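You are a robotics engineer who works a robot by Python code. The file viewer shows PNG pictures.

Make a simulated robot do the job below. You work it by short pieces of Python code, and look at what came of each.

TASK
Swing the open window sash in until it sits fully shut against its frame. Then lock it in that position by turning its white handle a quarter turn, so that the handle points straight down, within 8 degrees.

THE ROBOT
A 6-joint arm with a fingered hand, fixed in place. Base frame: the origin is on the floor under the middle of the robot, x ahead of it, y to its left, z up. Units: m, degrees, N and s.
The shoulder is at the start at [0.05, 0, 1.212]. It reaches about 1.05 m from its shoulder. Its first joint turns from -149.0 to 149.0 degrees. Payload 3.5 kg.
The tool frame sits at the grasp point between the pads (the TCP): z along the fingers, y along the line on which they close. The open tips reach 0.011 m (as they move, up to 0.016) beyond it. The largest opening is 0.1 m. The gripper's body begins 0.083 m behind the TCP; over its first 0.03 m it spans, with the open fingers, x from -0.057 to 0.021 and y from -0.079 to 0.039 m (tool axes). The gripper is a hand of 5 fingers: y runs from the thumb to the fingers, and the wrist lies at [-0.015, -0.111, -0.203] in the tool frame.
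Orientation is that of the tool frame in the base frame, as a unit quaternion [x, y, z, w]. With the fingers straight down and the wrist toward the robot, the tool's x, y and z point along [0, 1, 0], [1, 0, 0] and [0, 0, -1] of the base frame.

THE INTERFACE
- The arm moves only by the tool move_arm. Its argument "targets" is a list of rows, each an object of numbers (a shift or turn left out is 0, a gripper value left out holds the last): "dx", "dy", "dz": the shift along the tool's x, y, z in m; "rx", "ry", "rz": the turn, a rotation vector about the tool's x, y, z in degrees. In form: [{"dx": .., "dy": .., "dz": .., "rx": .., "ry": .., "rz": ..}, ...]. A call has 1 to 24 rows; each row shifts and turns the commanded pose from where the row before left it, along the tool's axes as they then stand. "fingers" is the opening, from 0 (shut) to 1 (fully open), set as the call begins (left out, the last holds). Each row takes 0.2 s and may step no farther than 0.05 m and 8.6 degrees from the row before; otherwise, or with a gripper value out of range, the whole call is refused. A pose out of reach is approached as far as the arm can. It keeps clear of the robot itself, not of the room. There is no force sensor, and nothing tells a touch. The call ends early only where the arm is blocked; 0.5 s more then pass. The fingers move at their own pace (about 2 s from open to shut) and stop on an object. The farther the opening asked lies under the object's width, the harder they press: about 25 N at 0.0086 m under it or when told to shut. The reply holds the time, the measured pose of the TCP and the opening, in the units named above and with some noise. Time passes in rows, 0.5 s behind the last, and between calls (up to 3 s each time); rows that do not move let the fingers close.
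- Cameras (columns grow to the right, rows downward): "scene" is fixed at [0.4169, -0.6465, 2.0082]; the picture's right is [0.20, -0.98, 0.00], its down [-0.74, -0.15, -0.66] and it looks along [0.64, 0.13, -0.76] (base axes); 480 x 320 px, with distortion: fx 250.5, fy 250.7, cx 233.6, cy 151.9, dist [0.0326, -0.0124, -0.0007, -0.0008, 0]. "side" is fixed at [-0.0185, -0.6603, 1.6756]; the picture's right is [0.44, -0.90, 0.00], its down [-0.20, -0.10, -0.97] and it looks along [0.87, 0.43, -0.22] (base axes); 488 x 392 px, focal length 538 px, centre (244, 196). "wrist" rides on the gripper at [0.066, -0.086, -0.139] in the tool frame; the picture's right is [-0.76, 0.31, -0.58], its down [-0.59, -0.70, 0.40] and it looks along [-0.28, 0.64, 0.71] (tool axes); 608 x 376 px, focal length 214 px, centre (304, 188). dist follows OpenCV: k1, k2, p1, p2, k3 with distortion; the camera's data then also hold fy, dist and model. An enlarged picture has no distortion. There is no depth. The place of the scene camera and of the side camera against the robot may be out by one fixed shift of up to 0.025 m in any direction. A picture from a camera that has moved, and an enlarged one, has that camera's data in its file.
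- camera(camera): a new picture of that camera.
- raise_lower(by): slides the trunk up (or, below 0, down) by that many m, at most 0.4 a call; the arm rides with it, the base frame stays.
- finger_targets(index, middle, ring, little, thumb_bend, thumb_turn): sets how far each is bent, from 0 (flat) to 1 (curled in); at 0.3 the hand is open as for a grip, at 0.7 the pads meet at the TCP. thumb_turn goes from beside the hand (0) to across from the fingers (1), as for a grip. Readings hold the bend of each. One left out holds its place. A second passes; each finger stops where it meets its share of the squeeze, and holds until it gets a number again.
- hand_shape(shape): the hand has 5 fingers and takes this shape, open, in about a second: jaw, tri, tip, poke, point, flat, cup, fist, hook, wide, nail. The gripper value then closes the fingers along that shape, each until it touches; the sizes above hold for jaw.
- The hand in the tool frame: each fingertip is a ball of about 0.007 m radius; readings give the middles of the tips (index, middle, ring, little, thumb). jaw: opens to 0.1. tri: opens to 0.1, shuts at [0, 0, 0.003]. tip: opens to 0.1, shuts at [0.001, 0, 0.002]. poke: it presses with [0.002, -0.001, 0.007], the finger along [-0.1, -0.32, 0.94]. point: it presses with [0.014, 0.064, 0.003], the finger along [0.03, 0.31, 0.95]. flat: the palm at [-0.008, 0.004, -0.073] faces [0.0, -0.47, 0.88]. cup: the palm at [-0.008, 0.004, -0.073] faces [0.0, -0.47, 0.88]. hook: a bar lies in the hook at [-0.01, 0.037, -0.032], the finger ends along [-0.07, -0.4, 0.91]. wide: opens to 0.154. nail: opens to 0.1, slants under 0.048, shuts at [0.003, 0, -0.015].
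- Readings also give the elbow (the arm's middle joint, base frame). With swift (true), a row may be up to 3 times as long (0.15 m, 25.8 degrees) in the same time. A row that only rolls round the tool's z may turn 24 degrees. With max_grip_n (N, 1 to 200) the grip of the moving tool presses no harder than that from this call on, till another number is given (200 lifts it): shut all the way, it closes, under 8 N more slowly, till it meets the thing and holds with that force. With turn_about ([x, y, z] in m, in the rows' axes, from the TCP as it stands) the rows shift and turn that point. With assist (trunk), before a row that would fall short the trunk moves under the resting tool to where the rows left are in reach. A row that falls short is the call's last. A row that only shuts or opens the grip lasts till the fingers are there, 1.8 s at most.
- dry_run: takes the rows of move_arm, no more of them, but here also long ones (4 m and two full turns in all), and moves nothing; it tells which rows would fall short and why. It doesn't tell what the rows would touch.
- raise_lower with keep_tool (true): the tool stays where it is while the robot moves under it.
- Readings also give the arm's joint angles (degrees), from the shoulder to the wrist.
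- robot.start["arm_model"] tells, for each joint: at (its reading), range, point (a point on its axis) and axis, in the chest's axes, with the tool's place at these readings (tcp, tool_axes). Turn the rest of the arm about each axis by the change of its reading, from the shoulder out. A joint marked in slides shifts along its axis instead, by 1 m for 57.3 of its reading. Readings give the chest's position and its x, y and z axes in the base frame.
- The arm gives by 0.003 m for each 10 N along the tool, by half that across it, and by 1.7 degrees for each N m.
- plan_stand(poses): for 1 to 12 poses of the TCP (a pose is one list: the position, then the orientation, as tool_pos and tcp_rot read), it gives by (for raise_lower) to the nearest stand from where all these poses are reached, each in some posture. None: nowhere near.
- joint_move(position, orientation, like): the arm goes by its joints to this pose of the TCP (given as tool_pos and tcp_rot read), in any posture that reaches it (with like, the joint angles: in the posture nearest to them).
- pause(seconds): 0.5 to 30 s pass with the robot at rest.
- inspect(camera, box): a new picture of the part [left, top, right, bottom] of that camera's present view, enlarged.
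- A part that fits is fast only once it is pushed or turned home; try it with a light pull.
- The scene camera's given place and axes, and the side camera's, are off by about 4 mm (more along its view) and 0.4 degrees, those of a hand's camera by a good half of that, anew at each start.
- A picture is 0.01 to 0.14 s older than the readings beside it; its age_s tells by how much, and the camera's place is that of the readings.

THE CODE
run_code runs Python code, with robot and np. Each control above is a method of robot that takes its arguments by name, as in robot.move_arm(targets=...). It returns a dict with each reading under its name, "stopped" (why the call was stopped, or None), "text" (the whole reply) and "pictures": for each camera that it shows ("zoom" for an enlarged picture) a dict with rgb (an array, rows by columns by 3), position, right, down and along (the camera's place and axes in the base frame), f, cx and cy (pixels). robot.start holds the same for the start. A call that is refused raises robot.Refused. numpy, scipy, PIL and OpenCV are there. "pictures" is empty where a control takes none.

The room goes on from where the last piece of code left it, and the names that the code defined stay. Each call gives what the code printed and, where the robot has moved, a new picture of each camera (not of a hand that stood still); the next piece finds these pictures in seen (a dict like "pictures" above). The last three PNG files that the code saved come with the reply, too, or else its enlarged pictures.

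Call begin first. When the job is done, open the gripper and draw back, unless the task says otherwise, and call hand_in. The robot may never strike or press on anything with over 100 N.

Request:
begin()

```text
The code runs in /workdir/runs/start0.
clock: 0.0
tool_pos: [0.5466, -0.2885, 1.5573]
tcp_rot: [0.707, 0.707, -0.002, 0.0]
opening: 0.0998
shape: jaw
bend: [0.3, 0.3, 0.3, 0.3, 0.3, 0.98]
fingertips: [[0.0055, 0.0553, 0.0], [-0.0117, 0.0565, 0.0045], [-0.0282, 0.0568, 0.0005], [-0.0424, 0.0531, -0.021], [0.0001, -0.058, 0.0033]]
joint angles: [38.2, 138.1, 0.0, 14.7, 22.6, -106.1, -25.5]
elbow: [0.3851, -0.2611, 1.6849]
trunk travel left (down, up): [-0.707, 0.003]
chest position: [-0.001, 0.0002, 1.2133]
chest axes: [[1.0, -0.0004, 0.001], [0.0004, 1.0, 0.0], [-0.001, 0.0, 1.0]]
at 0 s; pictures: scene, wrist, side
```

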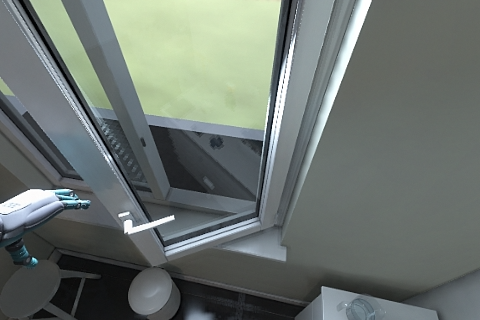

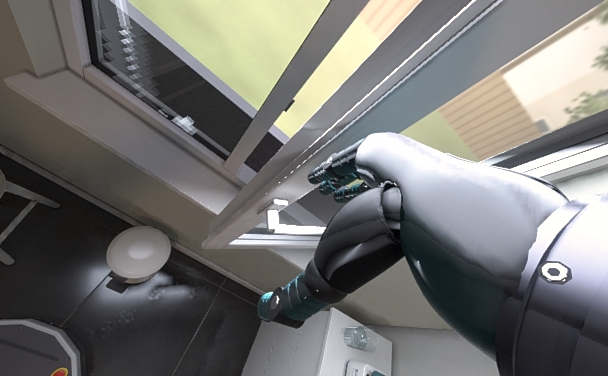

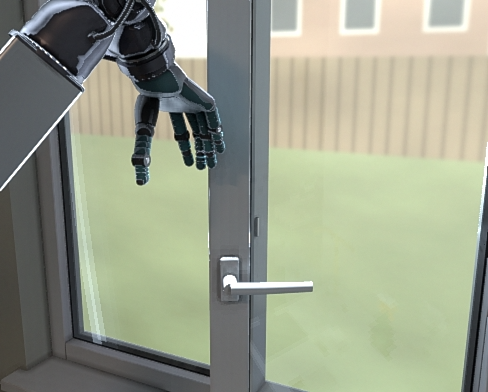

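```python
import json
from PIL import Image
for k,v in robot.start.items():
    if k!='pictures': print(k, v)
for c,p in robot.start['pictures'].items():
    print(c,{k:(v if k!='rgb' else v.shape) for k,v in p.items()})
    Image.fromarray(p['rgb']).resize((p['rgb'].shape[1]*3,p['rgb'].shape[0]*3),Image.LANCZOS).save(f'{c}0.png')
```

```text
stopped None
text clock: 0.0
tool_pos: [0.5466, -0.2885, 1.5573]
tcp_rot: [0.707, 0.707, -0.002, 0.0]
opening: 0.0998
shape: jaw
bend: [0.3, 0.3, 0.3, 0.3, 0.3, 0.98]
fingertips: [[0.0055, 0.0553, 0.0], [-0.0117, 0.0565, 0.0045], [-0.0282, 0.0568, 0.0005], [-0.0424, 0.0531, -0.021], [0.0001, -0.058, 0.0033]]
joint angles: [38.2, 138.1, 0.0, 14.7, 22.6, -106.1, -25.5]
elbow: [0.3851, -0.2611, 1.6849]
trunk travel left (down, up): [-0.707, 0.003]
chest position: [-0.001, 0.0002, 1.2133]
chest axes: [[1.0, -0.0004, 0.001], [0.0004, 1.0, 0.0], [-0.001, 0.0, 1.0]]
clock 0.0
tool_pos [0.5466, -0.2885, 1.5573]
tcp_rot [0.707, 0.707, -0.002, 0.0]
opening 0.0998
shape jaw
bend [0.3, 0.3, 0.3, 0.3, 0.3, 0.98]
fingertips [[0.0055, 0.0553, 0.0], [-0.0117, 0.0565, 0.0045], [-0.0282, 0.0568, 0.0005], [-0.0424, 0.0531, -0.021], [0.0001, -0.058, 0.0033]]
joint angles [38.2, 138.1, 0.0, 14.7, 22.6, -106.1, -25.5]
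elbow [0.3851, -0.2611, 1.6849]
trunk travel left (down, up) [-0.707, 0.003]
chest position [-0.001, 0.0002, 1.2133]
chest axes [[1.0, -0.0004, 0.001], [0.0004, 1.0, 0.0], [-0.001, 0.0, 1.0]]
arm_model {'at': [38.16, 138.08, 0.0, 14.65, 22.59, -106.14, -25.48], 'range': [[-147.0, 147.0], [38.0, 138.0], [0.0, 0.0], [0.0, 19.0], [-164.0, 164.0], [-115.0, 115.0], [-172.0, 172.0]], 'point': [[0.051, 0.0, -0.1297], [0.0512, 0.0, 0.0003], [0.2405, -0.1486, 0.268], [0.3855, -0.2624, 0.473], [0.3855, -0.2624, 0.473], [0.4381, -0.3037, 0.5473], [0.4771, -0.3038, 0.4953]], 'axis': [[-0.001, 0.0, -1.0], [-0.6179, -0.7863, 0.0006], [0.0, 0.0, 0.0], [0.526, -0.4128, 0.7436], [0.526, -0.4128, 0.7436], [-0.346, -0.9026, -0.2563], [0.6001, -0.0029, -0.7999]], 'slides': [False, False, False, True, False, False, False], 'tcp': [0.5489, -0.2893, 0.3441], 'tool_axes': [[0.002, 1.0, -0.0021], [1.0, -0.002, -0.0021], [-0.0022, -0.0021, -1.0]]}
scene {'position': array([ 0.4169, -0.6465,  2.0082]), 'right': array([ 0.2045, -0.9789,  0.    ]), 'down': array([-0.7394, -0.1544, -0.6553]), 'along': array([ 0.6415,  0.134 , -0.7553]), 'f': 250.5, 'cx': 233.6, 'cy': 151.9, 'fy': 250.7, 'dist': array([ 0.0326, -0.0124, -0.0007, -0.0008,  0.    ]), 'model': 'radial', 'age_s': 0.034, 'rgb': (320, 480, 3)}
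wrist {'position': array([ 0.4597, -0.2236,  1.6954]), 'right': array([ 0.3051, -0.7562,  0.5789]), 'down': array([-0.7054, -0.5879, -0.3962]), 'along': array([ 0.6399, -0.2874, -0.7127]), 'f': 214.2, 'cx': 304.0, 'cy': 188.0, 'age_s': 0.023, 'rgb': (376, 608, 3)}
side {'position': array([-0.0185, -0.6603,  1.6756]), 'right': array([ 0.4447, -0.8957,  0.    ]), 'down': array([-0.1995, -0.099 , -0.9749]), 'along': array([ 0.8732,  0.4335, -0.2227]), 'f': 538.5, 'cx': 244.0, 'cy': 196.0, 'age_s': 0.046, 'rgb': (392, 488, 3)}
at 0 s; pictures: scene0.png, wrist0.png, side0.png
```

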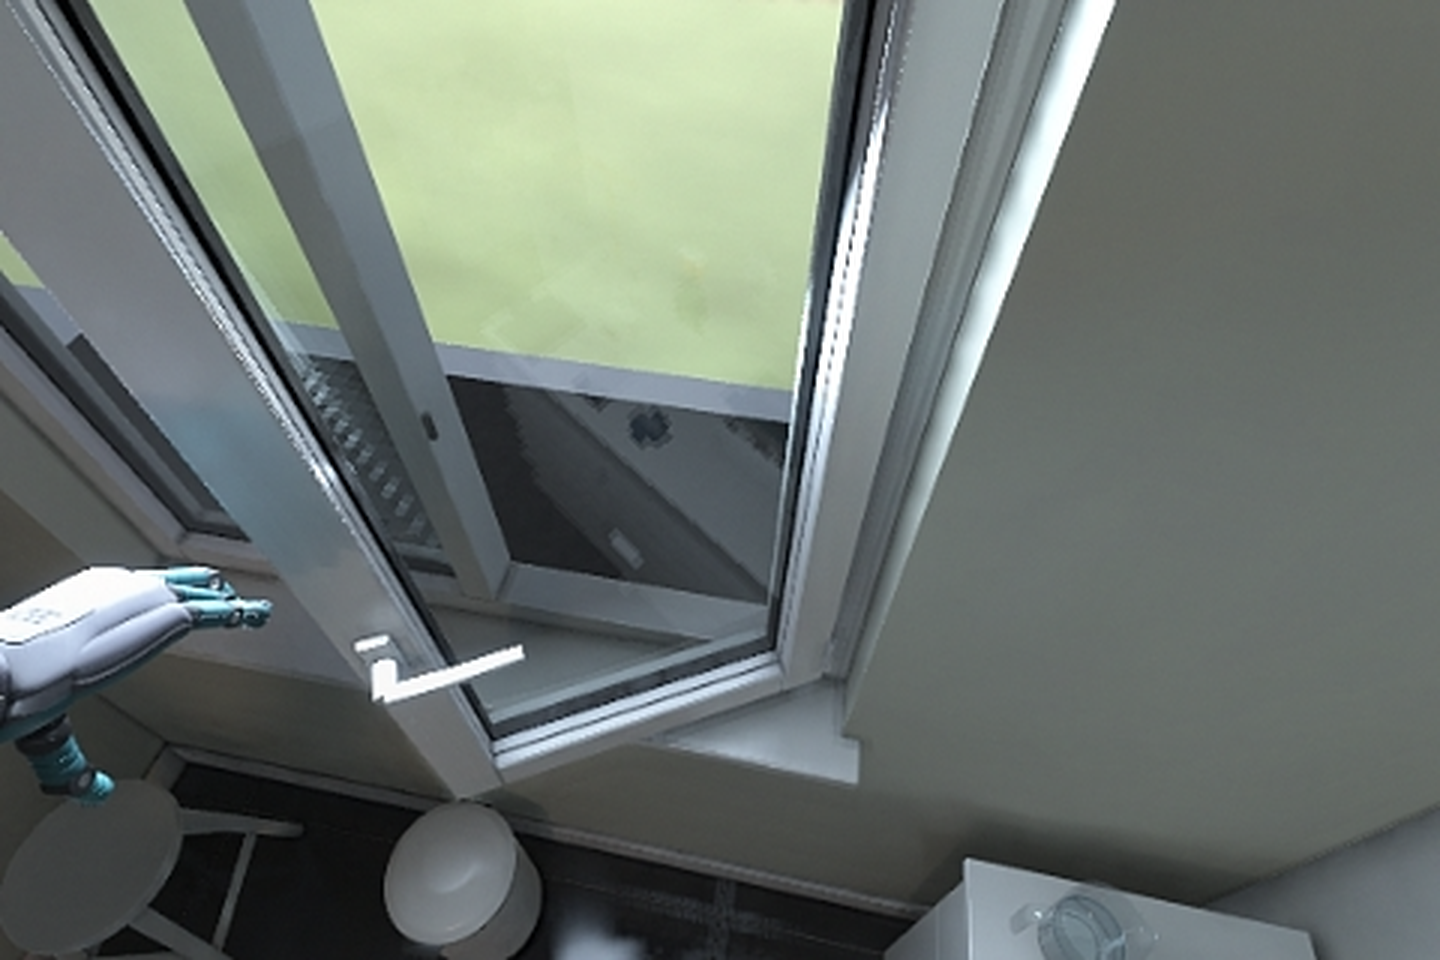

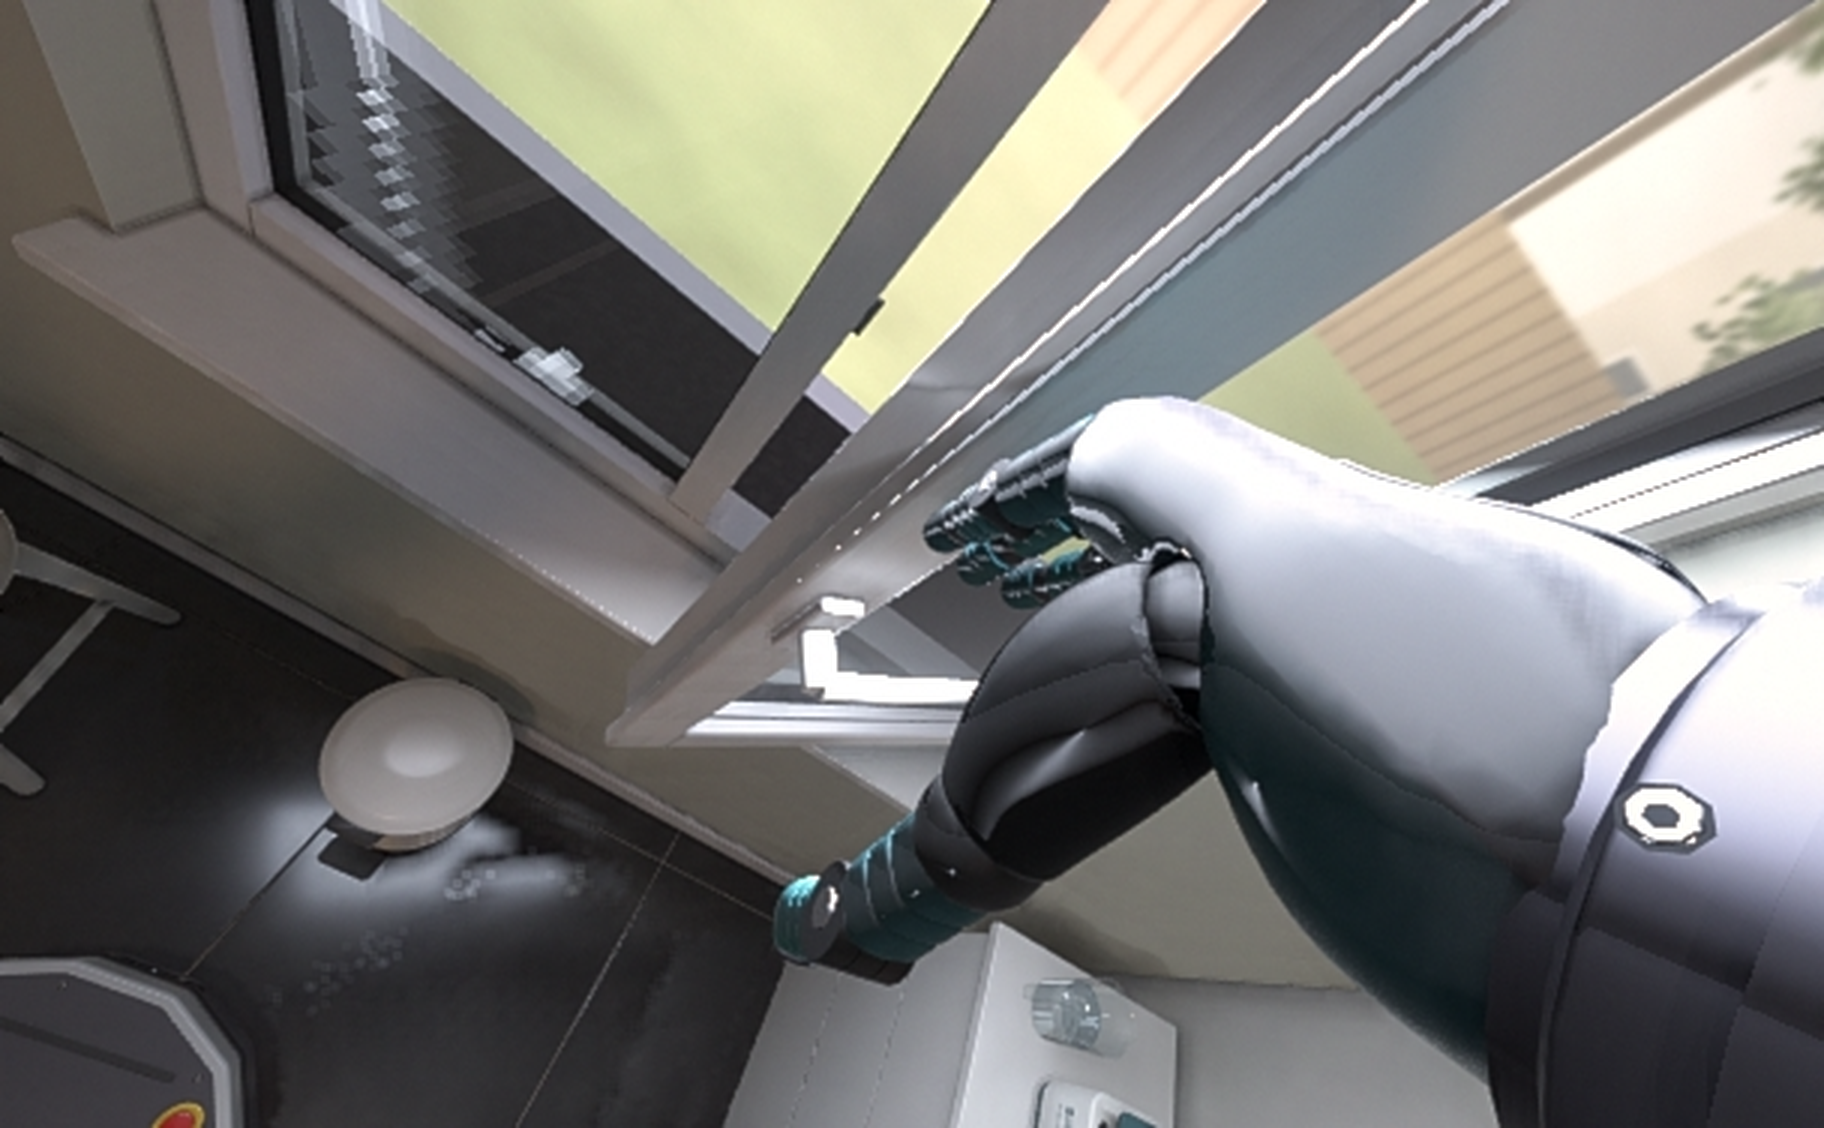

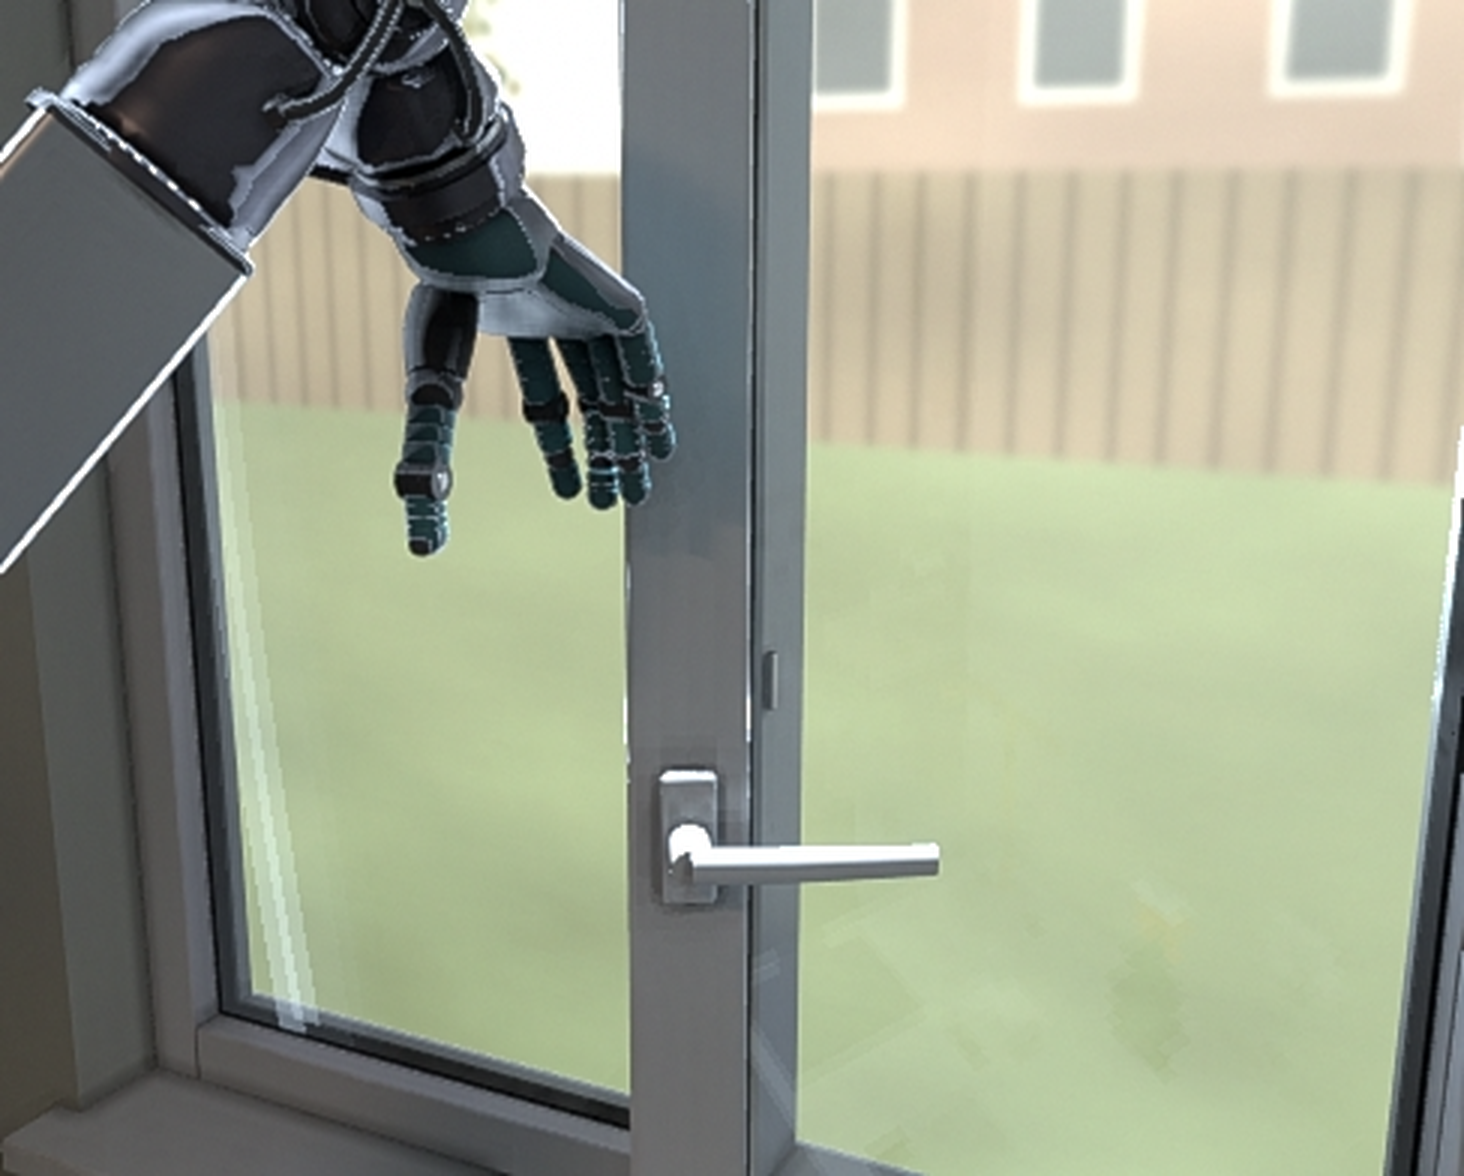

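```python
Z={}
def zoom(cam,box,name):
    r=robot.inspect(camera=cam,box=box)
    p=r['pictures']['zoom']; Z[name]=p
    Image.fromarray(p['rgb']).save(name+'.png')
    print(name,{k:(v if k!='rgb' else v.shape) for k,v in p.items()})
    return p
zoom('scene',[105,190,195,250],'zs1')
zoom('side',[205,235,325,325],'zd1')
zoom('wrist',[240,180,340,255],'zw1')
```

```text
zs1 {'position': array([ 0.4169, -0.6465,  2.0082]), 'right': array([ 0.2045, -0.9789,  0.    ]), 'down': array([-0.7394, -0.1544, -0.6553]), 'along': array([ 0.6415,  0.134 , -0.7553]), 'f': 1340.6, 'cx': 683.5, 'cy': -202.3, 'age_s': 0.034, 'rgb': (320, 480, 3)}
zd1 {'position': array([-0.0185, -0.6603,  1.6756]), 'right': array([ 0.4447, -0.8957,  0.    ]), 'down': array([-0.1995, -0.099 , -0.9749]), 'along': array([ 0.8732,  0.4335, -0.2227]), 'f': 2189.9, 'cx': 158.6, 'cy': -145.6, 'age_s': 0.046, 'rgb': (392, 488, 3)}
zw1 {'position': array([ 0.4597, -0.2236,  1.6954]), 'right': array([ 0.3051, -0.7562,  0.5789]), 'down': array([-0.7054, -0.5879, -0.3962]), 'along': array([ 0.6399, -0.2874, -0.7127]), 'f': 1073.8, 'cx': 374.2, 'cy': 40.1, 'age_s': 0.023, 'rgb': (376, 608, 3)}
at 0 s; pictures: zs1.png, zd1.png, zw1.png
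```

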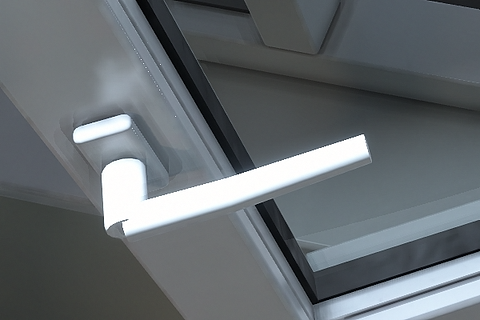

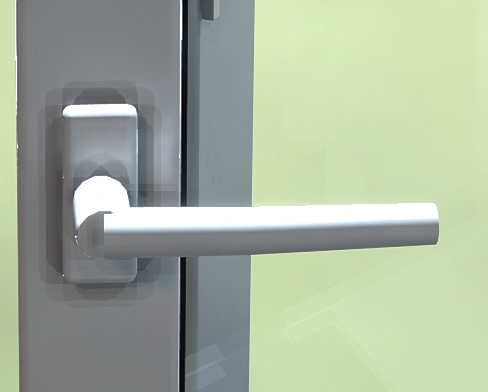

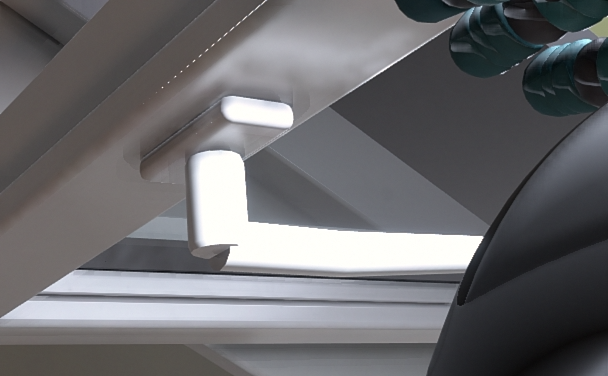

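```python
import cv2
from scipy.spatial.transform import Rotation as Rot
np.set_printoptions(precision=4,suppress=True)
def ray(p,u,v):
    fy=p.get('fy',p['f'])
    if 'dist' in p and p['dist'] is not None:
        K=np.array([[p['f'],0,p['cx']],[0,fy,p['cy']],[0,0,1]])
        x,y=cv2.undistortPoints(np.array([[[u,v]]],float),K,np.array(p['dist'],float))[0,0]
    else:
        x=(u-p['cx'])/p['f']; y=(v-p['cy'])/fy
    d=x*np.array(p['right'])+y*np.array(p['down'])+np.array(p['along'])
    return np.array(p['position'],float),d/np.linalg.norm(d)
def proj(p,X):
    d=np.array(X)-p['position']; x,y,z=d@p['right'],d@p['down'],d@p['along']
    x/=z;y/=z
    if 'dist' in p and p['dist'] is not None:
        k1,k2,p1,p2,k3=p['dist']; r2=x*x+y*y; s=1+k1*r2+k2*r2*r2+k3*r2**3
        x,y=x*s+2*p1*x*y+p2*(r2+2*x*x), y*s+p1*(r2+2*y*y)+2*p2*x*y
    return np.array([p['f']*x+p['cx'],p.get('fy',p['f'])*y+p['cy']])
def tri(*obs):
    A=np.zeros((3,3));b=np.zeros(3);R=[ray(*o) for o in obs]
    for o,d in R:
        M=np.eye(3)-np.outer(d,d);A+=M;b+=M@o
    X=np.linalg.solve(A,b)
    return X,np.array([np.linalg.norm(np.cross(X-o,d)) for o,d in R])
def hit(p,u,v,axis,val):
    o,d=ray(p,u,v); return o+d*(val-o[axis])/d[axis]
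S0=robot.start['pictures']
s,w,d=Z['zs1'],Z['zw1'],Z['zd1']
print('hub end',tri((s,122,230),(d,103,235),(w,217,255)))
print('hub end s-d',tri((s,122,230),(d,103,235)))
print('hub end w-d',tri((w,217,255),(d,103,235)))
print('hub end w-s',tri((w,217,255),(s,122,230)))
print('tip',tri((s,367,149),(d,438,224)))
print('plate top',tri((s,103,128),(d,100,109),(w,257,111)))
print('plate top w-s',tri((s,103,128),(w,257,111)))
print('plate top w-d',tri((d,100,109),(w,257,111)))
sc,wr,sd=S0['scene'],S0['wrist'],S0['side']
print('keeper',tri((sc,430/3,425/3),(wr,870/3,315/3),(sd,770/3,680/3)))
print('keeper',tri((sc,430/3,425/3),(wr,870/3,315/3)))
print('keeper',tri((wr,870/3,315/3),(sd,770/3,680/3)))
print('sash bottom corner',tri((sc,458/3,798/3),(wr,610/3,742/3)))
print('left frame corner',tri((sc,183/3,535/3),(wr,255/3,203/3),(sd,200/3,1030/3)))
print('mullion bottom',tri((sc,495/3,597/3),(wr,705/3,525/3)))
```

```text
hub end (array([ 0.622 , -0.3254,  1.377 ]), array([0.0024, 0.0058, 0.0051]))
hub end s-d (array([ 0.6264, -0.319 ,  1.3697]), array([0.0009, 0.0009]))
hub end w-d (array([ 0.6202, -0.3263,  1.377 ]), array([0.0052, 0.0052]))
hub end w-s (array([ 0.6212, -0.3279,  1.3847]), array([0.0005, 0.0005]))
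tip (array([ 0.6926, -0.4213,  1.3682]), array([0.001, 0.001]))
plate top (array([ 0.6573, -0.3064,  1.4085]), array([0.002 , 0.0058, 0.0044]))
plate top w-s (array([ 0.6572, -0.3093,  1.4132]), array([0.0004, 0.0004]))
plate top w-d (array([ 0.6546, -0.3066,  1.4096]), array([0.0049, 0.0049]))
keeper (array([ 0.9301, -0.2239,  1.3783]), array([0.0031, 0.0055, 0.0069]))
keeper (array([ 0.9265, -0.2281,  1.3852]), array([0.0017, 0.0017]))
keeper (array([ 0.922 , -0.2259,  1.3805]), array([0.0057, 0.0057]))
sash bottom corner (array([ 0.6503, -0.284 ,  0.9995]), array([0.0009, 0.0009]))
left frame corner (array([0.9421, 0.3287, 0.9784]), array([0.0059, 0.0093, 0.0095]))
mullion bottom (array([ 0.9172, -0.2287,  1.0174]), array([0.0041, 0.0041]))
at 0 s; pictures: none, as the robot has not moved
```

```python
zoom('side',[120,110,240,206],'zd2')
zoom('scene',[0,180,135,270],'zs2')
zoom('scene',[215,185,320,270],'zs3')
R0=Rot.from_quat(robot.start['tcp_rot']); P0=np.array(robot.start['tool_pos'])
tips=P0+R0.apply(robot.start['fingertips'])
for t in tips: print(t,proj(Z['zd2'],t),proj(Z['zs2'],t),proj(wr,t)*3)
```

```text
zd2 {'position': array([-0.0185, -0.6603,  1.6756]), 'right': array([ 0.4447, -0.8957,  0.    ]), 'down': array([-0.1995, -0.099 , -0.9749]), 'along': array([ 0.8732,  0.4335, -0.2227]), 'f': 2189.9, 'cx': 504.3, 'cy': 350.5, 'age_s': 0.046, 'rgb': (392, 488, 3)}
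zs2 {'position': array([ 0.4169, -0.6465,  2.0082]), 'right': array([ 0.2045, -0.9789,  0.    ]), 'down': array([-0.7394, -0.1544, -0.6553]), 'along': array([ 0.6415,  0.134 , -0.7553]), 'f': 899.2, 'cx': 825.6, 'cy': -99.5, 'age_s': 0.034, 'rgb': (320, 480, 3)}
zs3 {'position': array([ 0.4169, -0.6465,  2.0082]), 'right': array([ 0.2045, -0.9789,  0.    ]), 'down': array([-0.7394, -0.1544, -0.6553]), 'along': array([ 0.6415,  0.134 , -0.7553]), 'f': 950.8, 'cx': 111.7, 'cy': -125.5, 'age_s': 0.034, 'rgb': (320, 480, 3)}
[ 0.6019 -0.283   1.5571] [318.5681 213.9476] [262.8092  82.2126] [937.6837 531.0229]
[ 0.6031 -0.3002  1.5527] [365.2601 230.4456] [294.9597  89.8505] [968.8297 565.3234]
[ 0.6034 -0.3167  1.5567] [409.1929 221.9101] [318.4981  91.1527] [1012.3222  588.5607]
[ 0.5998 -0.3308  1.5783] [441.6312 160.624 ] [321.3426  82.0547] [1088.531   597.5789]
[ 0.4886 -0.2884  1.5542] [130.9037 282.505 ] [134.3363 289.9596] [800.3464 907.6564]
at 0 s; pictures: zd2.png, zs2.png, zs3.png
```

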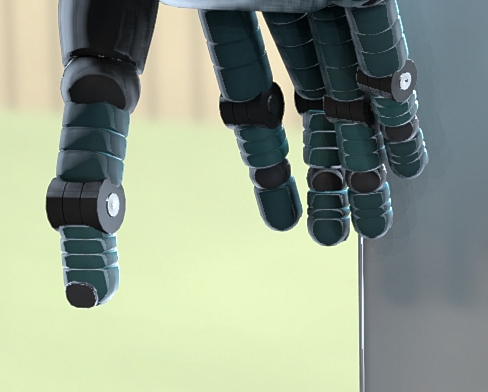

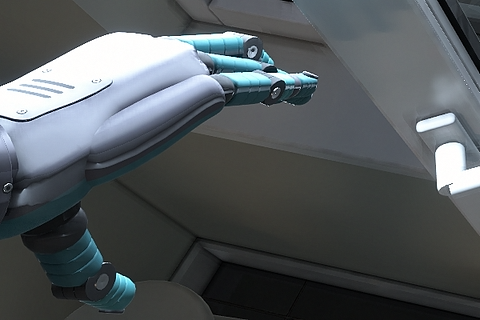

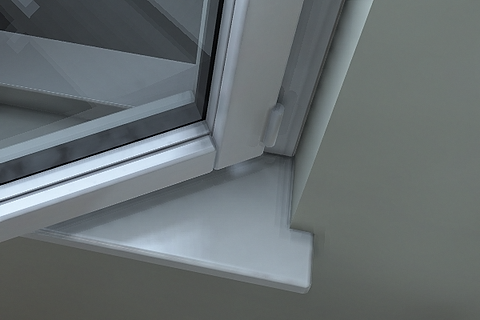

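```python
def shifted(p,dv):
    q=dict(p); q['position']=np.array(p['position'])+dv; return q
dv=np.array([0.003,-0.011,0.0])
s3=shifted(Z['zs3'],dv); sc2=shifted(sc,dv)
print('hub',tri((shifted(s,dv),122,230),(shifted(d,dv),103,235),(w,217,255)))
print('tip',tri((shifted(s,dv),367,149),(shifted(d,dv),438,224)))
c1,e=tri((sc2,458/3,798/3),(wr,610/3,742/3));print('corner',c1,e)
for z in (0.97,0.98,0.99,1.0):
    print(z,'free',hit(sc2,458/3,798/3,2,z),'hinge corner',hit(s3,263,154,2,z),'mitre',hit(s3,215,170,2,z),'edge',hit(s3,0,241,2,z))
for z in (0.94,0.96,0.98):
    print(z,'sill',hit(s3,308,290,2,z),hit(s3,25,236,2,z),hit(wr,15/3,240/3,2,z),hit(wr,655/3,640/3,2,z))

state={'P':P0.copy(),'R':R0}
def orient(yaw,roll=0,pitch=0):
    # tool z horizontal at azimuth yaw, tool y up; roll about tool z; pitch>0 tips z downward
    B=Rot.from_matrix(np.array([[0,1,0],[0,0,1],[1,0,0]]).T)
    return Rot.from_euler('z',yaw,degrees=True)*Rot.from_euler('x',roll,degrees=True)*Rot.from_euler('y',pitch,degrees=True)*B
def rows_for(poses,P=None,R=None):
    P=state['P'] if P is None else P; R=state['R'] if R is None else R
    rows=[]
    for P2,R2 in poses:
        dp=R.inv().apply(P2-P); rv=(R.inv()*R2).as_rotvec(degrees=True)
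        rows.append(dict(dx=float(dp[0]),dy=float(dp[1]),dz=float(dp[2]),rx=float(rv[0]),ry=float(rv[1]),rz=float(rv[2])))
        P,R=P2,R2
    return rows
def interp(P2,R2,P=None,R=None,step=0.03,ang=6):
    P=state['P'] if P is None else P; R=state['R'] if R is None else R
    P2=np.array(P2,float); rv=(R.inv()*R2).as_rotvec()
    n=max(1,int(np.ceil(max(np.linalg.norm(P2-P)/step,np.degrees(np.linalg.norm(rv))/ang))))
    return [(P+(P2-P)*k/n,R*Rot.from_rotvec(rv*k/n)) for k in range(1,n+1)]
def report(r):
    Pm=np.array(r['tool_pos']);Rm=Rot.from_quat(r['tcp_rot'])
    print('t',r['clock'],'stopped',r['stopped'],'pos',Pm,'err(mm)',(Pm-state['P'])*1000,'rot err',(Rm*state['R'].inv()).as_rotvec(degrees=True),'open',r['opening'],'bend',r['bend'],'q',r['joint angles'])
def run(poses,**kw):
    global last
    for i in range(0,len(poses),24):
        ch=poses[i:i+24]
        r=robot.move_arm(targets=rows_for(ch),**kw); last=r
        state['P'],state['R']=ch[-1][0].copy(),ch[-1][1]
        report(r)
        if r['stopped']:
            print(r['text']); state['P']=np.array(r['tool_pos']); state['R']=Rot.from_quat(r['tcp_rot']); break
    return r
A=(np.array([0.48,-0.36,1.55]),R0)
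Bp=(np.array([0.53,-0.45,1.40]),orient(33))
path=interp(*A)+interp(*Bp,*A)
print(len(path))
r=robot.dry_run(targets=rows_for(path));print(r['text'])
```

```text
hub (array([ 0.6279, -0.3315,  1.3713]), array([0.0012, 0.0015, 0.0009]))
tip (array([ 0.6956, -0.4323,  1.3682]), array([0.001, 0.001]))
corner [ 0.6581 -0.2861  0.9743] [0.0001 0.0001]
0.97 free [ 0.6592 -0.2845  0.97  ] hinge corner [ 0.9201 -0.7311  0.97  ] mitre [ 0.8897 -0.6795  0.97  ] edge [ 0.7624 -0.4623  0.97  ]
0.98 free [ 0.6569 -0.2881  0.98  ] hinge corner [ 0.9153 -0.7303  0.98  ] mitre [ 0.8851 -0.6793  0.98  ] edge [ 0.7591 -0.4642  0.98  ]
0.99 free [ 0.6546 -0.2917  0.99  ] hinge corner [ 0.9104 -0.7296  0.99  ] mitre [ 0.8806 -0.6791  0.99  ] edge [ 0.7558 -0.4661  0.99  ]
1.0 free [ 0.6523 -0.2953  1.    ] hinge corner [ 0.9056 -0.7289  1.    ] mitre [ 0.8761 -0.6789  1.    ] edge [ 0.7525 -0.468   1.    ]
0.94 sill [ 0.7897 -0.7965  0.94  ] [ 0.7833 -0.4825  0.94  ] [0.7855 0.3852 0.94  ] [ 0.7908 -0.2651  0.94  ]
0.96 sill [ 0.7828 -0.7939  0.96  ] [ 0.7765 -0.4858  0.96  ] [0.7768 0.3691 0.96  ] [ 0.7821 -0.264   0.96  ]
0.98 sill [ 0.7758 -0.7913  0.98  ] [ 0.7697 -0.4891  0.98  ] [0.7682 0.3529 0.98  ] [ 0.7733 -0.2629  0.98  ]
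20
every row is in reach
fingertips at the last pose, as now bent (base frame): [[0.528, -0.446, 1.454], [0.54, -0.458, 1.456], [0.546, -0.474, 1.456], [0.536, -0.498, 1.452], [0.534, -0.449, 1.341]]
at 0 s; pictures: scene, wrist, side
```

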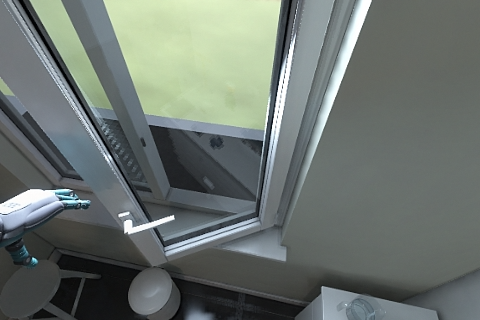

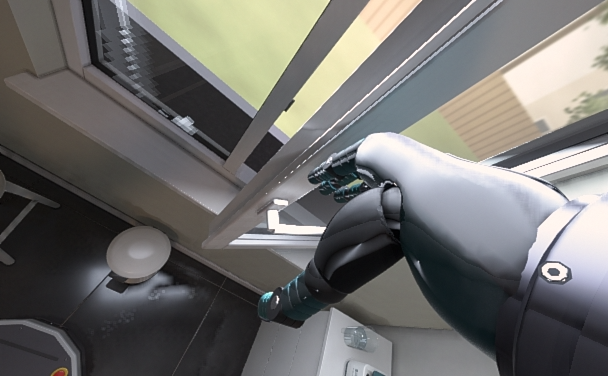

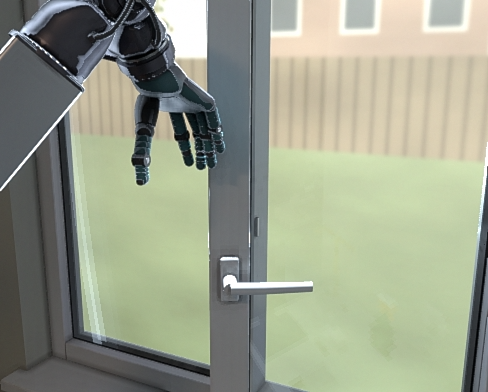

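```python
Bp=(np.array([0.53,-0.45,1.40]),orient(30))
path=interp(*A)+interp(*Bp,*A)
r=run(path)
```

```text
t 5.1 stopped None pos [ 0.5302 -0.4524  1.3993] err(mm) [ 0.2 -2.4 -0.7] rot err [ 0.3913 -0.1324  0.0178] open 0.0998 bend [0.3, 0.3, 0.3, 0.3, 0.3, 0.98] q [60.9, 96.6, 0.0, 9.7, 127.0, -86.5, -84.0]
at 5 s; pictures: scene, wrist, side
```

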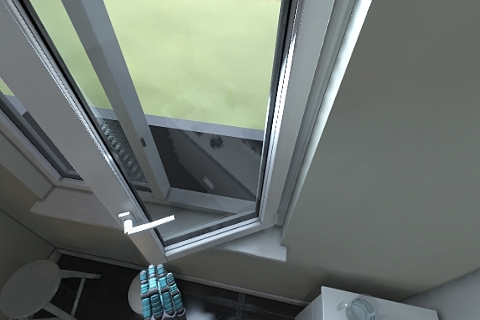

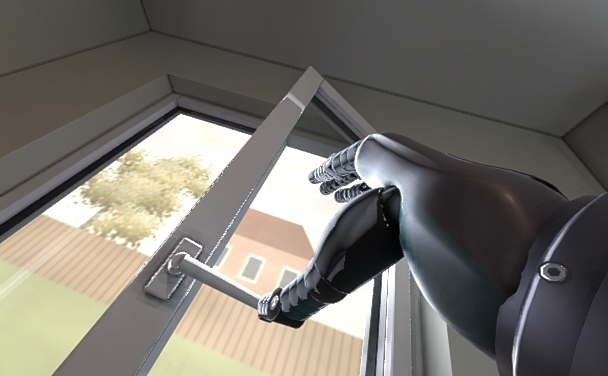

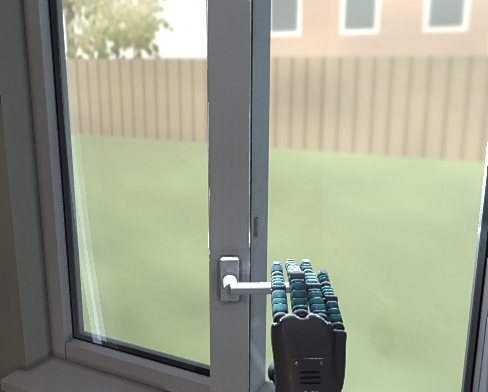

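```python
S1=dict(seen)
zoom('wrist',[135,225,285,325],'zw2')
zoom('scene',[120,120,270,260],'zs4')
zoom('side',[225,235,365,345],'zd3')
for nm,X in dict(hub=[0.6279,-0.3315,1.3713],tip=[0.6956,-0.4323,1.3682]).items(): print(nm,proj(Z['zw2'],X))
Rm=Rot.from_quat(last['tcp_rot']);Pm=np.array(last['tool_pos'])
for t in Pm+Rm.apply(last['fingertips']): print(t,proj(shifted(Z['zd3'],dv),t),proj(shifted(S1['scene'],dv),t))
```

```text
zw2 {'position': array([ 0.3755, -0.4624,  1.3125]), 'right': array([-0.1232, -0.9457,  0.301 ]), 'down': array([ 0.6409, -0.3073, -0.7034]), 'along': array([0.7576, 0.1063, 0.6439]), 'f': 805.4, 'cx': 657.4, 'cy': -139.1, 'age_s': 0.048, 'rgb': (376, 608, 3)}
zs4 {'position': array([ 0.4169, -0.6465,  2.0082]), 'right': array([ 0.2045, -0.9789,  0.    ]), 'down': array([-0.7394, -0.1544, -0.6553]), 'along': array([ 0.6415,  0.134 , -0.7553]), 'f': 575.3, 'cx': 327.6, 'cy': 73.0, 'age_s': 0.026, 'rgb': (320, 480, 3)}
zd3 {'position': array([-0.0185, -0.6603,  1.6756]), 'right': array([ 0.4447, -0.8957,  0.    ]), 'down': array([-0.1995, -0.099 , -0.9749]), 'along': array([ 0.8732,  0.4335, -0.2227]), 'f': 1877.1, 'cx': 66.2, 'cy': -131.7, 'age_s': 0.037, 'rgb': (392, 488, 3)}
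hub [202.6895 126.6474]
tip [511.1319 309.1847]
[ 0.5273 -0.448   1.4546] [191.532  125.7394] [143.5844 275.2268]
[ 0.5398 -0.4607  1.4558] [241.2024 116.5375] [151.8804 269.9104]
[ 0.5446 -0.477   1.456 ] [292.4655 119.098 ] [160.2529 269.1132]
[ 0.5331 -0.5     1.4521] [347.9231 153.0896] [169.0846 278.0503]
[ 0.5331 -0.4503  1.3413] [199.1797 430.7151] [158.2551 286.5133]
at 5 s; pictures: zw2.png, zs4.png, zd3.png
```

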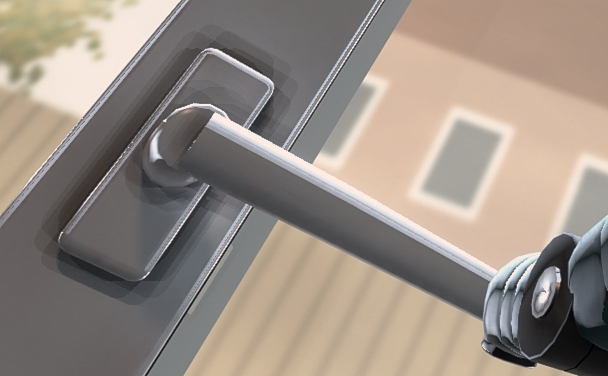

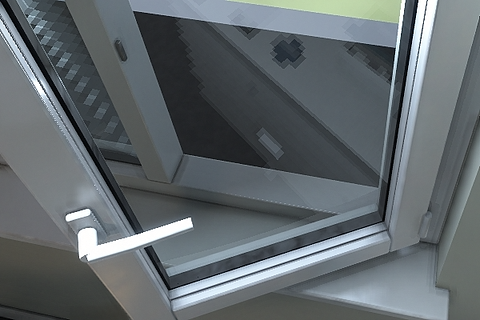

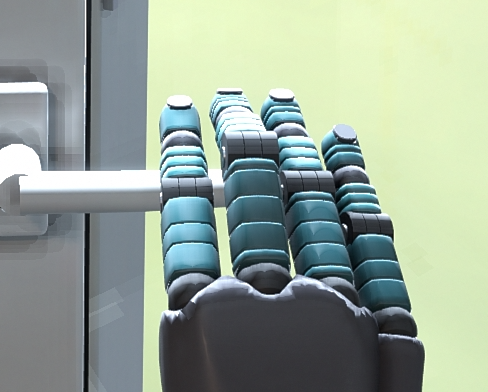

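```python
from scipy.optimize import least_squares
tips0=P0+R0.apply(robot.start['fingertips']); tips1=Pm+Rm.apply(last['fingertips'])
known=[('side',Z['zd2'],tips0[0],(281,210)),('side',Z['zd2'],tips0[1],(328,225)),('side',Z['zd2'],tips0[2],(371,218)),('side',Z['zd2'],tips0[3],(408,158)),('side',Z['zd2'],tips0[4],(90,282)),
 ('side',Z['zd3'],tips1[0],(180,119)),('side',Z['zd3'],tips1[1],(230,110)),('side',Z['zd3'],tips1[2],(281,112)),('side',Z['zd3'],tips1[3],(341,146)),
 ('scene',Z['zs2'],tips0[4],(117,293)),('scene',Z['zs2'],tips0[2],(301,90))]
feat={'hub':[('scene',s,(122,230)),('side',d,(103,235)),('wrist',w,(219,255)),('wrist',Z['zw2'],(195,141))],
 'tip':[('scene',s,(367,149)),('side',d,(438,224))],
 'pTL':[('scene',s,(75,141)),('side',d,(64,116)),('wrist',w,(225,117)),('wrist',Z['zw2'],(209,49))],
 'pTR':[('scene',s,(131,126)),('side',d,(136,116)),('wrist',w,(292,124)),('wrist',Z['zw2'],(274,86))],
 'pBL':[('side',d,(64,281)),('wrist',w,(145,180)),('wrist',Z['zw2'],(60,243))],
 'pBR':[('side',d,(136,281)),('scene',s,(169,181)),('wrist',Z['zw2'],(142,280))],
 'keeper':[('scene',sc,(430/3,425/3)),('wrist',wr,(870/3,315/3)),('side',sd,(770/3,680/3))],
 'corner':[('scene',sc,(458/3,798/3)),('wrist',wr,(610/3,742/3))],
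}
names=list(feat)
def adj(cam,p,x):
    q=dict(p); B=np.array([p['right'],p['down'],p['along']]).T
    i={'scene':3,'side':9,'wrist':15}[cam]
    q['position']=np.array(p['position'])+B@x[i:i+3]+(x[:3] if cam!='wrist' else 0)
    B2=B@Rot.from_rotvec(x[i+3:i+6]).as_matrix()
    q['right'],q['down'],q['along']=B2.T
    return q
def res(x):
    r=[x[:3]/0.015]
    for i,sg in ((3,1),(9,1),(15,0.55)):
        r+= [x[i:i+3]/(np.array([0.0025,0.0025,0.004])*sg), x[i+3:i+6]/(np.radians(0.3)*sg)]
    for cam,p,X,uv in known: r.append((proj(adj(cam,p,x),X)-uv)/4)
    for k,n in enumerate(names):
        for cam,p,uv in feat[n]: r.append((proj(adj(cam,p,x),x[21+3*k:24+3*k])-uv)/(3 if p['f']>600 else 1))
    return np.concatenate(r)
x0=np.concatenate([np.zeros(21)]+[tri(*[(p,*uv) for c,p,uv in feat[n]])[0] for n in names])
sol=least_squares(res,x0); xc=sol.x
print(xc[:21],sol.cost)
F={n:xc[21+3*k:24+3*k] for k,n in enumerate(names)}
for n in F: print(n,F[n])
print(np.round(sol.fun,1))
s3=adj('scene',Z['zs3'],xc)
zb=F['corner'][2]
hc=hit(s3,263,154,2,zb);print('hinge corner',hc, 'angle',np.degrees(np.arctan2(hc[0]-F['corner'][0],F['corner'][1]-hc[1])))
for z in (0.01,0.02,0.03): print('hinge barrel bottom',hit(s3,269,145,2,zb+z))
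```

```text
[-0.0002 -0.0135  0.0013 -0.0006 -0.0012 -0.0004 -0.0009  0.      0.0023
  0.0008  0.0011 -0.0022 -0.0006  0.0007 -0.0016 -0.0011  0.0007  0.0032
 -0.0001 -0.0031 -0.0012] 13.949335653688205
hub [ 0.6285 -0.3317  1.3677]
tip [ 0.6939 -0.4348  1.3676]
pTL [ 0.6539 -0.3026  1.4009]
pTR [ 0.6674 -0.3251  1.4006]
pBL [ 0.6538 -0.303   1.3342]
pBR [ 0.6687 -0.3245  1.334 ]
keeper [ 0.9424 -0.2278  1.369 ]
corner [ 0.6567 -0.2852  0.9726]
[-0.  -0.9  0.1 -0.3 -0.5 -0.1 -0.2  0.   0.4  0.3  0.4 -0.6 -0.1  0.1
 -0.3 -0.8  0.5  1.4 -0.  -1.1 -0.4  0.1  0.1 -0.1  0.5 -0.1  0.1 -1.5
 -0.   0.2 -1.1  0.9  0.3  0.7  0.3  0.7  0.5 -0.7  0.4 -0.5 -1.4 -0.2
 -0.   1.2  0.  -0.2  0.6 -0.9 -0.4  0.5 -0.6  0.6  0.1 -0.4 -0.1 -0.4
  0.3  0.2 -0.3 -0.2  0.   0.1  0.4 -0.7  0.  -0.3 -0.7 -0.1  0.4  0.4
  1.   0.9  0.5 -1.6 -0.3  0.7 -0.3 -0.2 -0.6 -0.3  0.4  0.2  0.5  0.1
  0.3 -0.1 -0.2  0.1 -0.1  0.  -0.2 -0.1  0.2]
hinge corner [ 0.9156 -0.7323  0.9726] angle 30.065259904792867
hinge barrel bottom [ 0.923  -0.7372  0.9826]
hinge barrel bottom [ 0.9181 -0.7365  0.9926]
hinge barrel bottom [ 0.9132 -0.7357  1.0026]
at 5 s; pictures: none, as the robot has not moved
```

```python
H=np.array([0.917,-0.738,0.0]); th0=30.1
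def nv(th): a=np.radians(th); return np.array([np.cos(a),np.sin(a),0])
def tv(th): a=np.radians(th); return np.array([np.sin(a),-np.cos(a),0])
hub0=F['hub'].copy()
hn=(hub0-H)@nv(th0); ht=(hub0-H)@tv(th0); hz=hub0[2]
print(hn,ht,hz)
def hubpos(th): return H+hn*nv(th)+ht*tv(th)+np.array([0,0,hz])
def pose(th,phi=0,depth=0.007,r=0.07,lat=0):
    a=np.radians(phi); u=np.cos(a)*tv(th)-np.sin(a)*np.array([0,0,1.]); R=orient(th,roll=phi)
    return hubpos(th)+r*u+depth*nv(th)+lat*R.apply([0,1,0]), R
pre=pose(th0,depth=-0.035)
print(pre[0])
full=interp(*pre)+interp(*pose(th0),*pre)+[pose(t) for t in np.linspace(th0,0,8)[1:]]+[pose(0,p) for p in np.linspace(0,90,7)[1:]]
print(len(full)); print(robot.dry_run(targets=rows_for(full))['text'])
r=run(interp(*pre,step=0.02),fingers=0.6)
```

```text
-0.04583567516406992 -0.49615044331844116 1.3676758373418625
[ 0.6333 -0.4099  1.3677]
19
would fall short: row 15, 16, 17, 18, 19 (row 15: joint 4 at its end (1 is at the shoulder); short by 0.011 m and 8.0 degrees; another posture of the arm reaches the last pose; with assist the robot looks for a place from which the rows are in reach)
fingertips at the last pose, as now bent (base frame): [[0.88, -0.298, 1.304], [0.884, -0.3, 1.287], [0.88, -0.3, 1.27], [0.859, -0.296, 1.255], [0.883, -0.185, 1.298]]
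t 7.3 stopped None pos [ 0.6343 -0.4094  1.3672] err(mm) [ 0.9541  0.4553 -0.4758] rot err [ 0.3212 -0.0916 -0.263 ] open 0.0614 bend [0.46, 0.46, 0.46, 0.46, 0.46, 1.0] q [51.4, 93.7, 0.0, 10.9, 127.1, -80.7, -92.1]
at 7 s; pictures: scene, wrist, side
```

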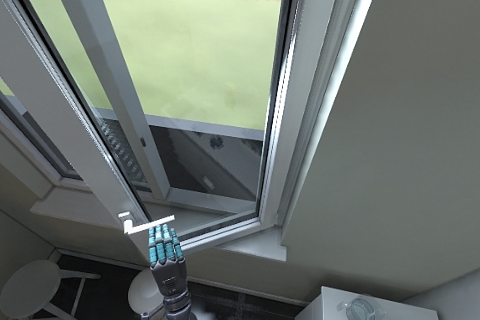

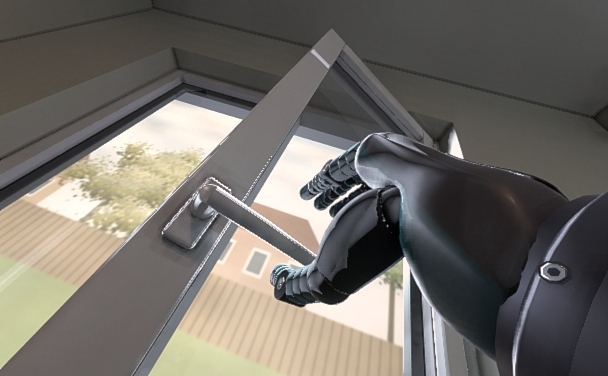

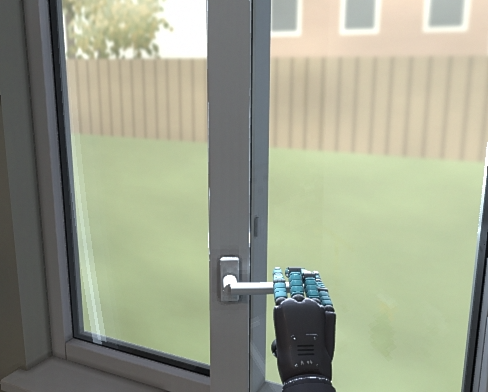

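```python
am=robot.start['arm_model']; chest=np.array([-0.001,0.0002,1.2133])
def fk(q,ch=None):
    ch=chest if ch is None else ch
    P=np.array(am['tcp'],float); R=Rot.from_matrix(np.array(am['tool_axes']).T)
    for j in range(6,-1,-1):
        ax=np.array(am['axis'][j],float)
        if np.linalg.norm(ax)<.5: continue
        ax/=np.linalg.norm(ax); dq=np.radians(q[j]-am['at'][j])
        if am['slides'][j]: P=P+ax*dq
        else:
            Q=Rot.from_rotvec(ax*dq); o=np.array(am['point'][j]); P=o+Q.apply(P-o); R=Q*R
    return P+ch,R
def ik(P,R,q0,ch=None):
    def f(q):
        p,r=fk(q,ch); return np.concatenate([(p-P)*100,(r*R.inv()).as_rotvec()*30,(q-q0)*1e-5])
    q0=np.array(q0,float)
    return least_squares(f,q0).x
print(fk(last['joint angles'])[0],last['tool_pos'],last['chest position'])
seq=[pre]+[pose(t) for t in np.linspace(th0,0,4)]+[pose(0,p) for p in np.linspace(0,100,11)[1:]]+[pose(0,90,depth=-0.1)]
for q in (np.array(last['joint angles']),np.array([51.4,93.7,0,10.9,-53,80.7,88])):
    print('---')
    for P,R in seq:
        q=ik(P,R,q); print(np.round(q,1))
```

```text
[ 0.6359 -0.4089  1.3684] [0.6343, -0.4094, 1.3672] [-0.0011, -0.0011, 1.213]
---
[ 51.7  93.7  -0.   10.9 126.9 -81.2 -92. ]
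[ 48.1  93.7  -0.   11.3 127.1 -78.4 -94.2]
[  41.1   93.7   -0.    10.5  129.5  -65.  -105.2]
[  34.    93.7   -0.    11.1  135.5  -52.3 -118.8]
[  27.6   93.5   -0.    13.   146.5  -42.  -136.3]
[  26.1   92.5   -0.    12.4  155.3  -38.  -136.3]
[  24.4   91.7   -0.    11.9  165.2  -34.  -137.5]
[  22.6   91.3   -0.    11.3  176.7  -30.2 -140.3]
[  20.6   91.3   -0.    10.8  190.3  -26.7 -145.2]
[  18.7   91.6   -0.    10.3  206.5  -23.9 -152.7]
[  16.7   92.2   -0.     9.9  225.3  -22.2 -162.9]
[  14.9   93.3   -0.     9.6  245.7  -22.  -174.6]
[  13.2   94.6   -0.     9.4  265.4  -23.3 -185.6]
[  11.8   96.2   -0.     9.3  282.9  -25.9 -194.3]
[  10.7   98.1   -0.     9.3  297.7  -29.4 -200.2]
[  14.2   97.4   -0.     3.4  287.   -23.9 -198.4]
---
[ 51.7  93.7   0.   10.9 -53.1  81.2  88. ]
[ 48.1  93.7   0.   11.3 -52.9  78.4  85.8]
[ 41.1  93.7   0.   10.5 -50.5  64.9  74.8]
[ 34.   93.7   0.   11.1 -44.5  52.3  61.2]
[ 27.6  93.5   0.   13.  -33.5  42.   43.7]
[ 26.1  92.5   0.   12.4 -24.7  38.   43.7]
[ 24.4  91.8   0.   11.9 -14.8  34.   42.5]
[22.6 91.3  0.  11.3 -3.3 30.2 39.7]
[20.7 91.3  0.  10.8 10.3 26.7 34.8]
[18.7 91.6  0.  10.3 26.5 23.9 27.3]
[16.8 92.2  0.   9.9 45.3 22.2 17.1]
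[14.9 93.3  0.   9.6 65.6 22.   5.5]
[13.3 94.6  0.   9.4 85.4 23.3 -5.6]
[ 11.8  96.2   0.    9.3 102.9  25.9 -14.3]
[ 10.7  98.1   0.    9.3 117.7  29.4 -20.2]
[ 14.2  97.4   0.    3.4 106.9  23.9 -18.4]
at 7 s; pictures: none, as the robot has not moved
```

```python
qa=np.array([50,93.7,0,5,127,-28,-92.]); qb=np.array([50,93.7,0,5,-53,28,88.])
Pa,Ra=fk(qa); print(Pa,fk(qb)[0])
back=pose(th0,depth=-0.13)
path=interp(*back)+interp(Pa,Ra,*back)
print(robot.dry_run(targets=rows_for(path))['text'])
for a in np.linspace(0,1,5):
    p,_=fk(qa+(qb-qa)*a); print(p,'clear to sash',(p-H)@nv(th0))
r=run(path)
```

```text
[ 0.6266 -0.5063  1.3074] [ 0.6265 -0.5064  1.3072]
every row is in reach
fingertips at the last pose, as now bent (base frame): [[0.637, -0.521, 1.34], [0.633, -0.536, 1.332], [0.626, -0.549, 1.326], [0.609, -0.561, 1.322], [0.626, -0.488, 1.273]]
[ 0.6266 -0.5063  1.3074] clear to sash -0.13506694646793055
[ 0.6177 -0.5435  1.2374] clear to sash -0.1613798912904736
[ 0.5858 -0.5892  1.2458] clear to sash -0.21195763378305443
[ 0.5873 -0.5789  1.3007] clear to sash -0.2054979138208692
[ 0.6265 -0.5064  1.3072] clear to sash -0.135122723058469
t 10.2 stopped None pos [ 0.6279 -0.5066  1.3046] err(mm) [ 1.3456 -0.3248 -2.7613] rot err [ 0.1844 -0.3178 -0.0015] open 0.0614 bend [0.46, 0.46, 0.46, 0.46, 0.46, 1.0] q [49.8, 93.6, 0.0, 5.1, 127.7, -27.8, -92.7]
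at 10 s; pictures: scene, wrist, side
```

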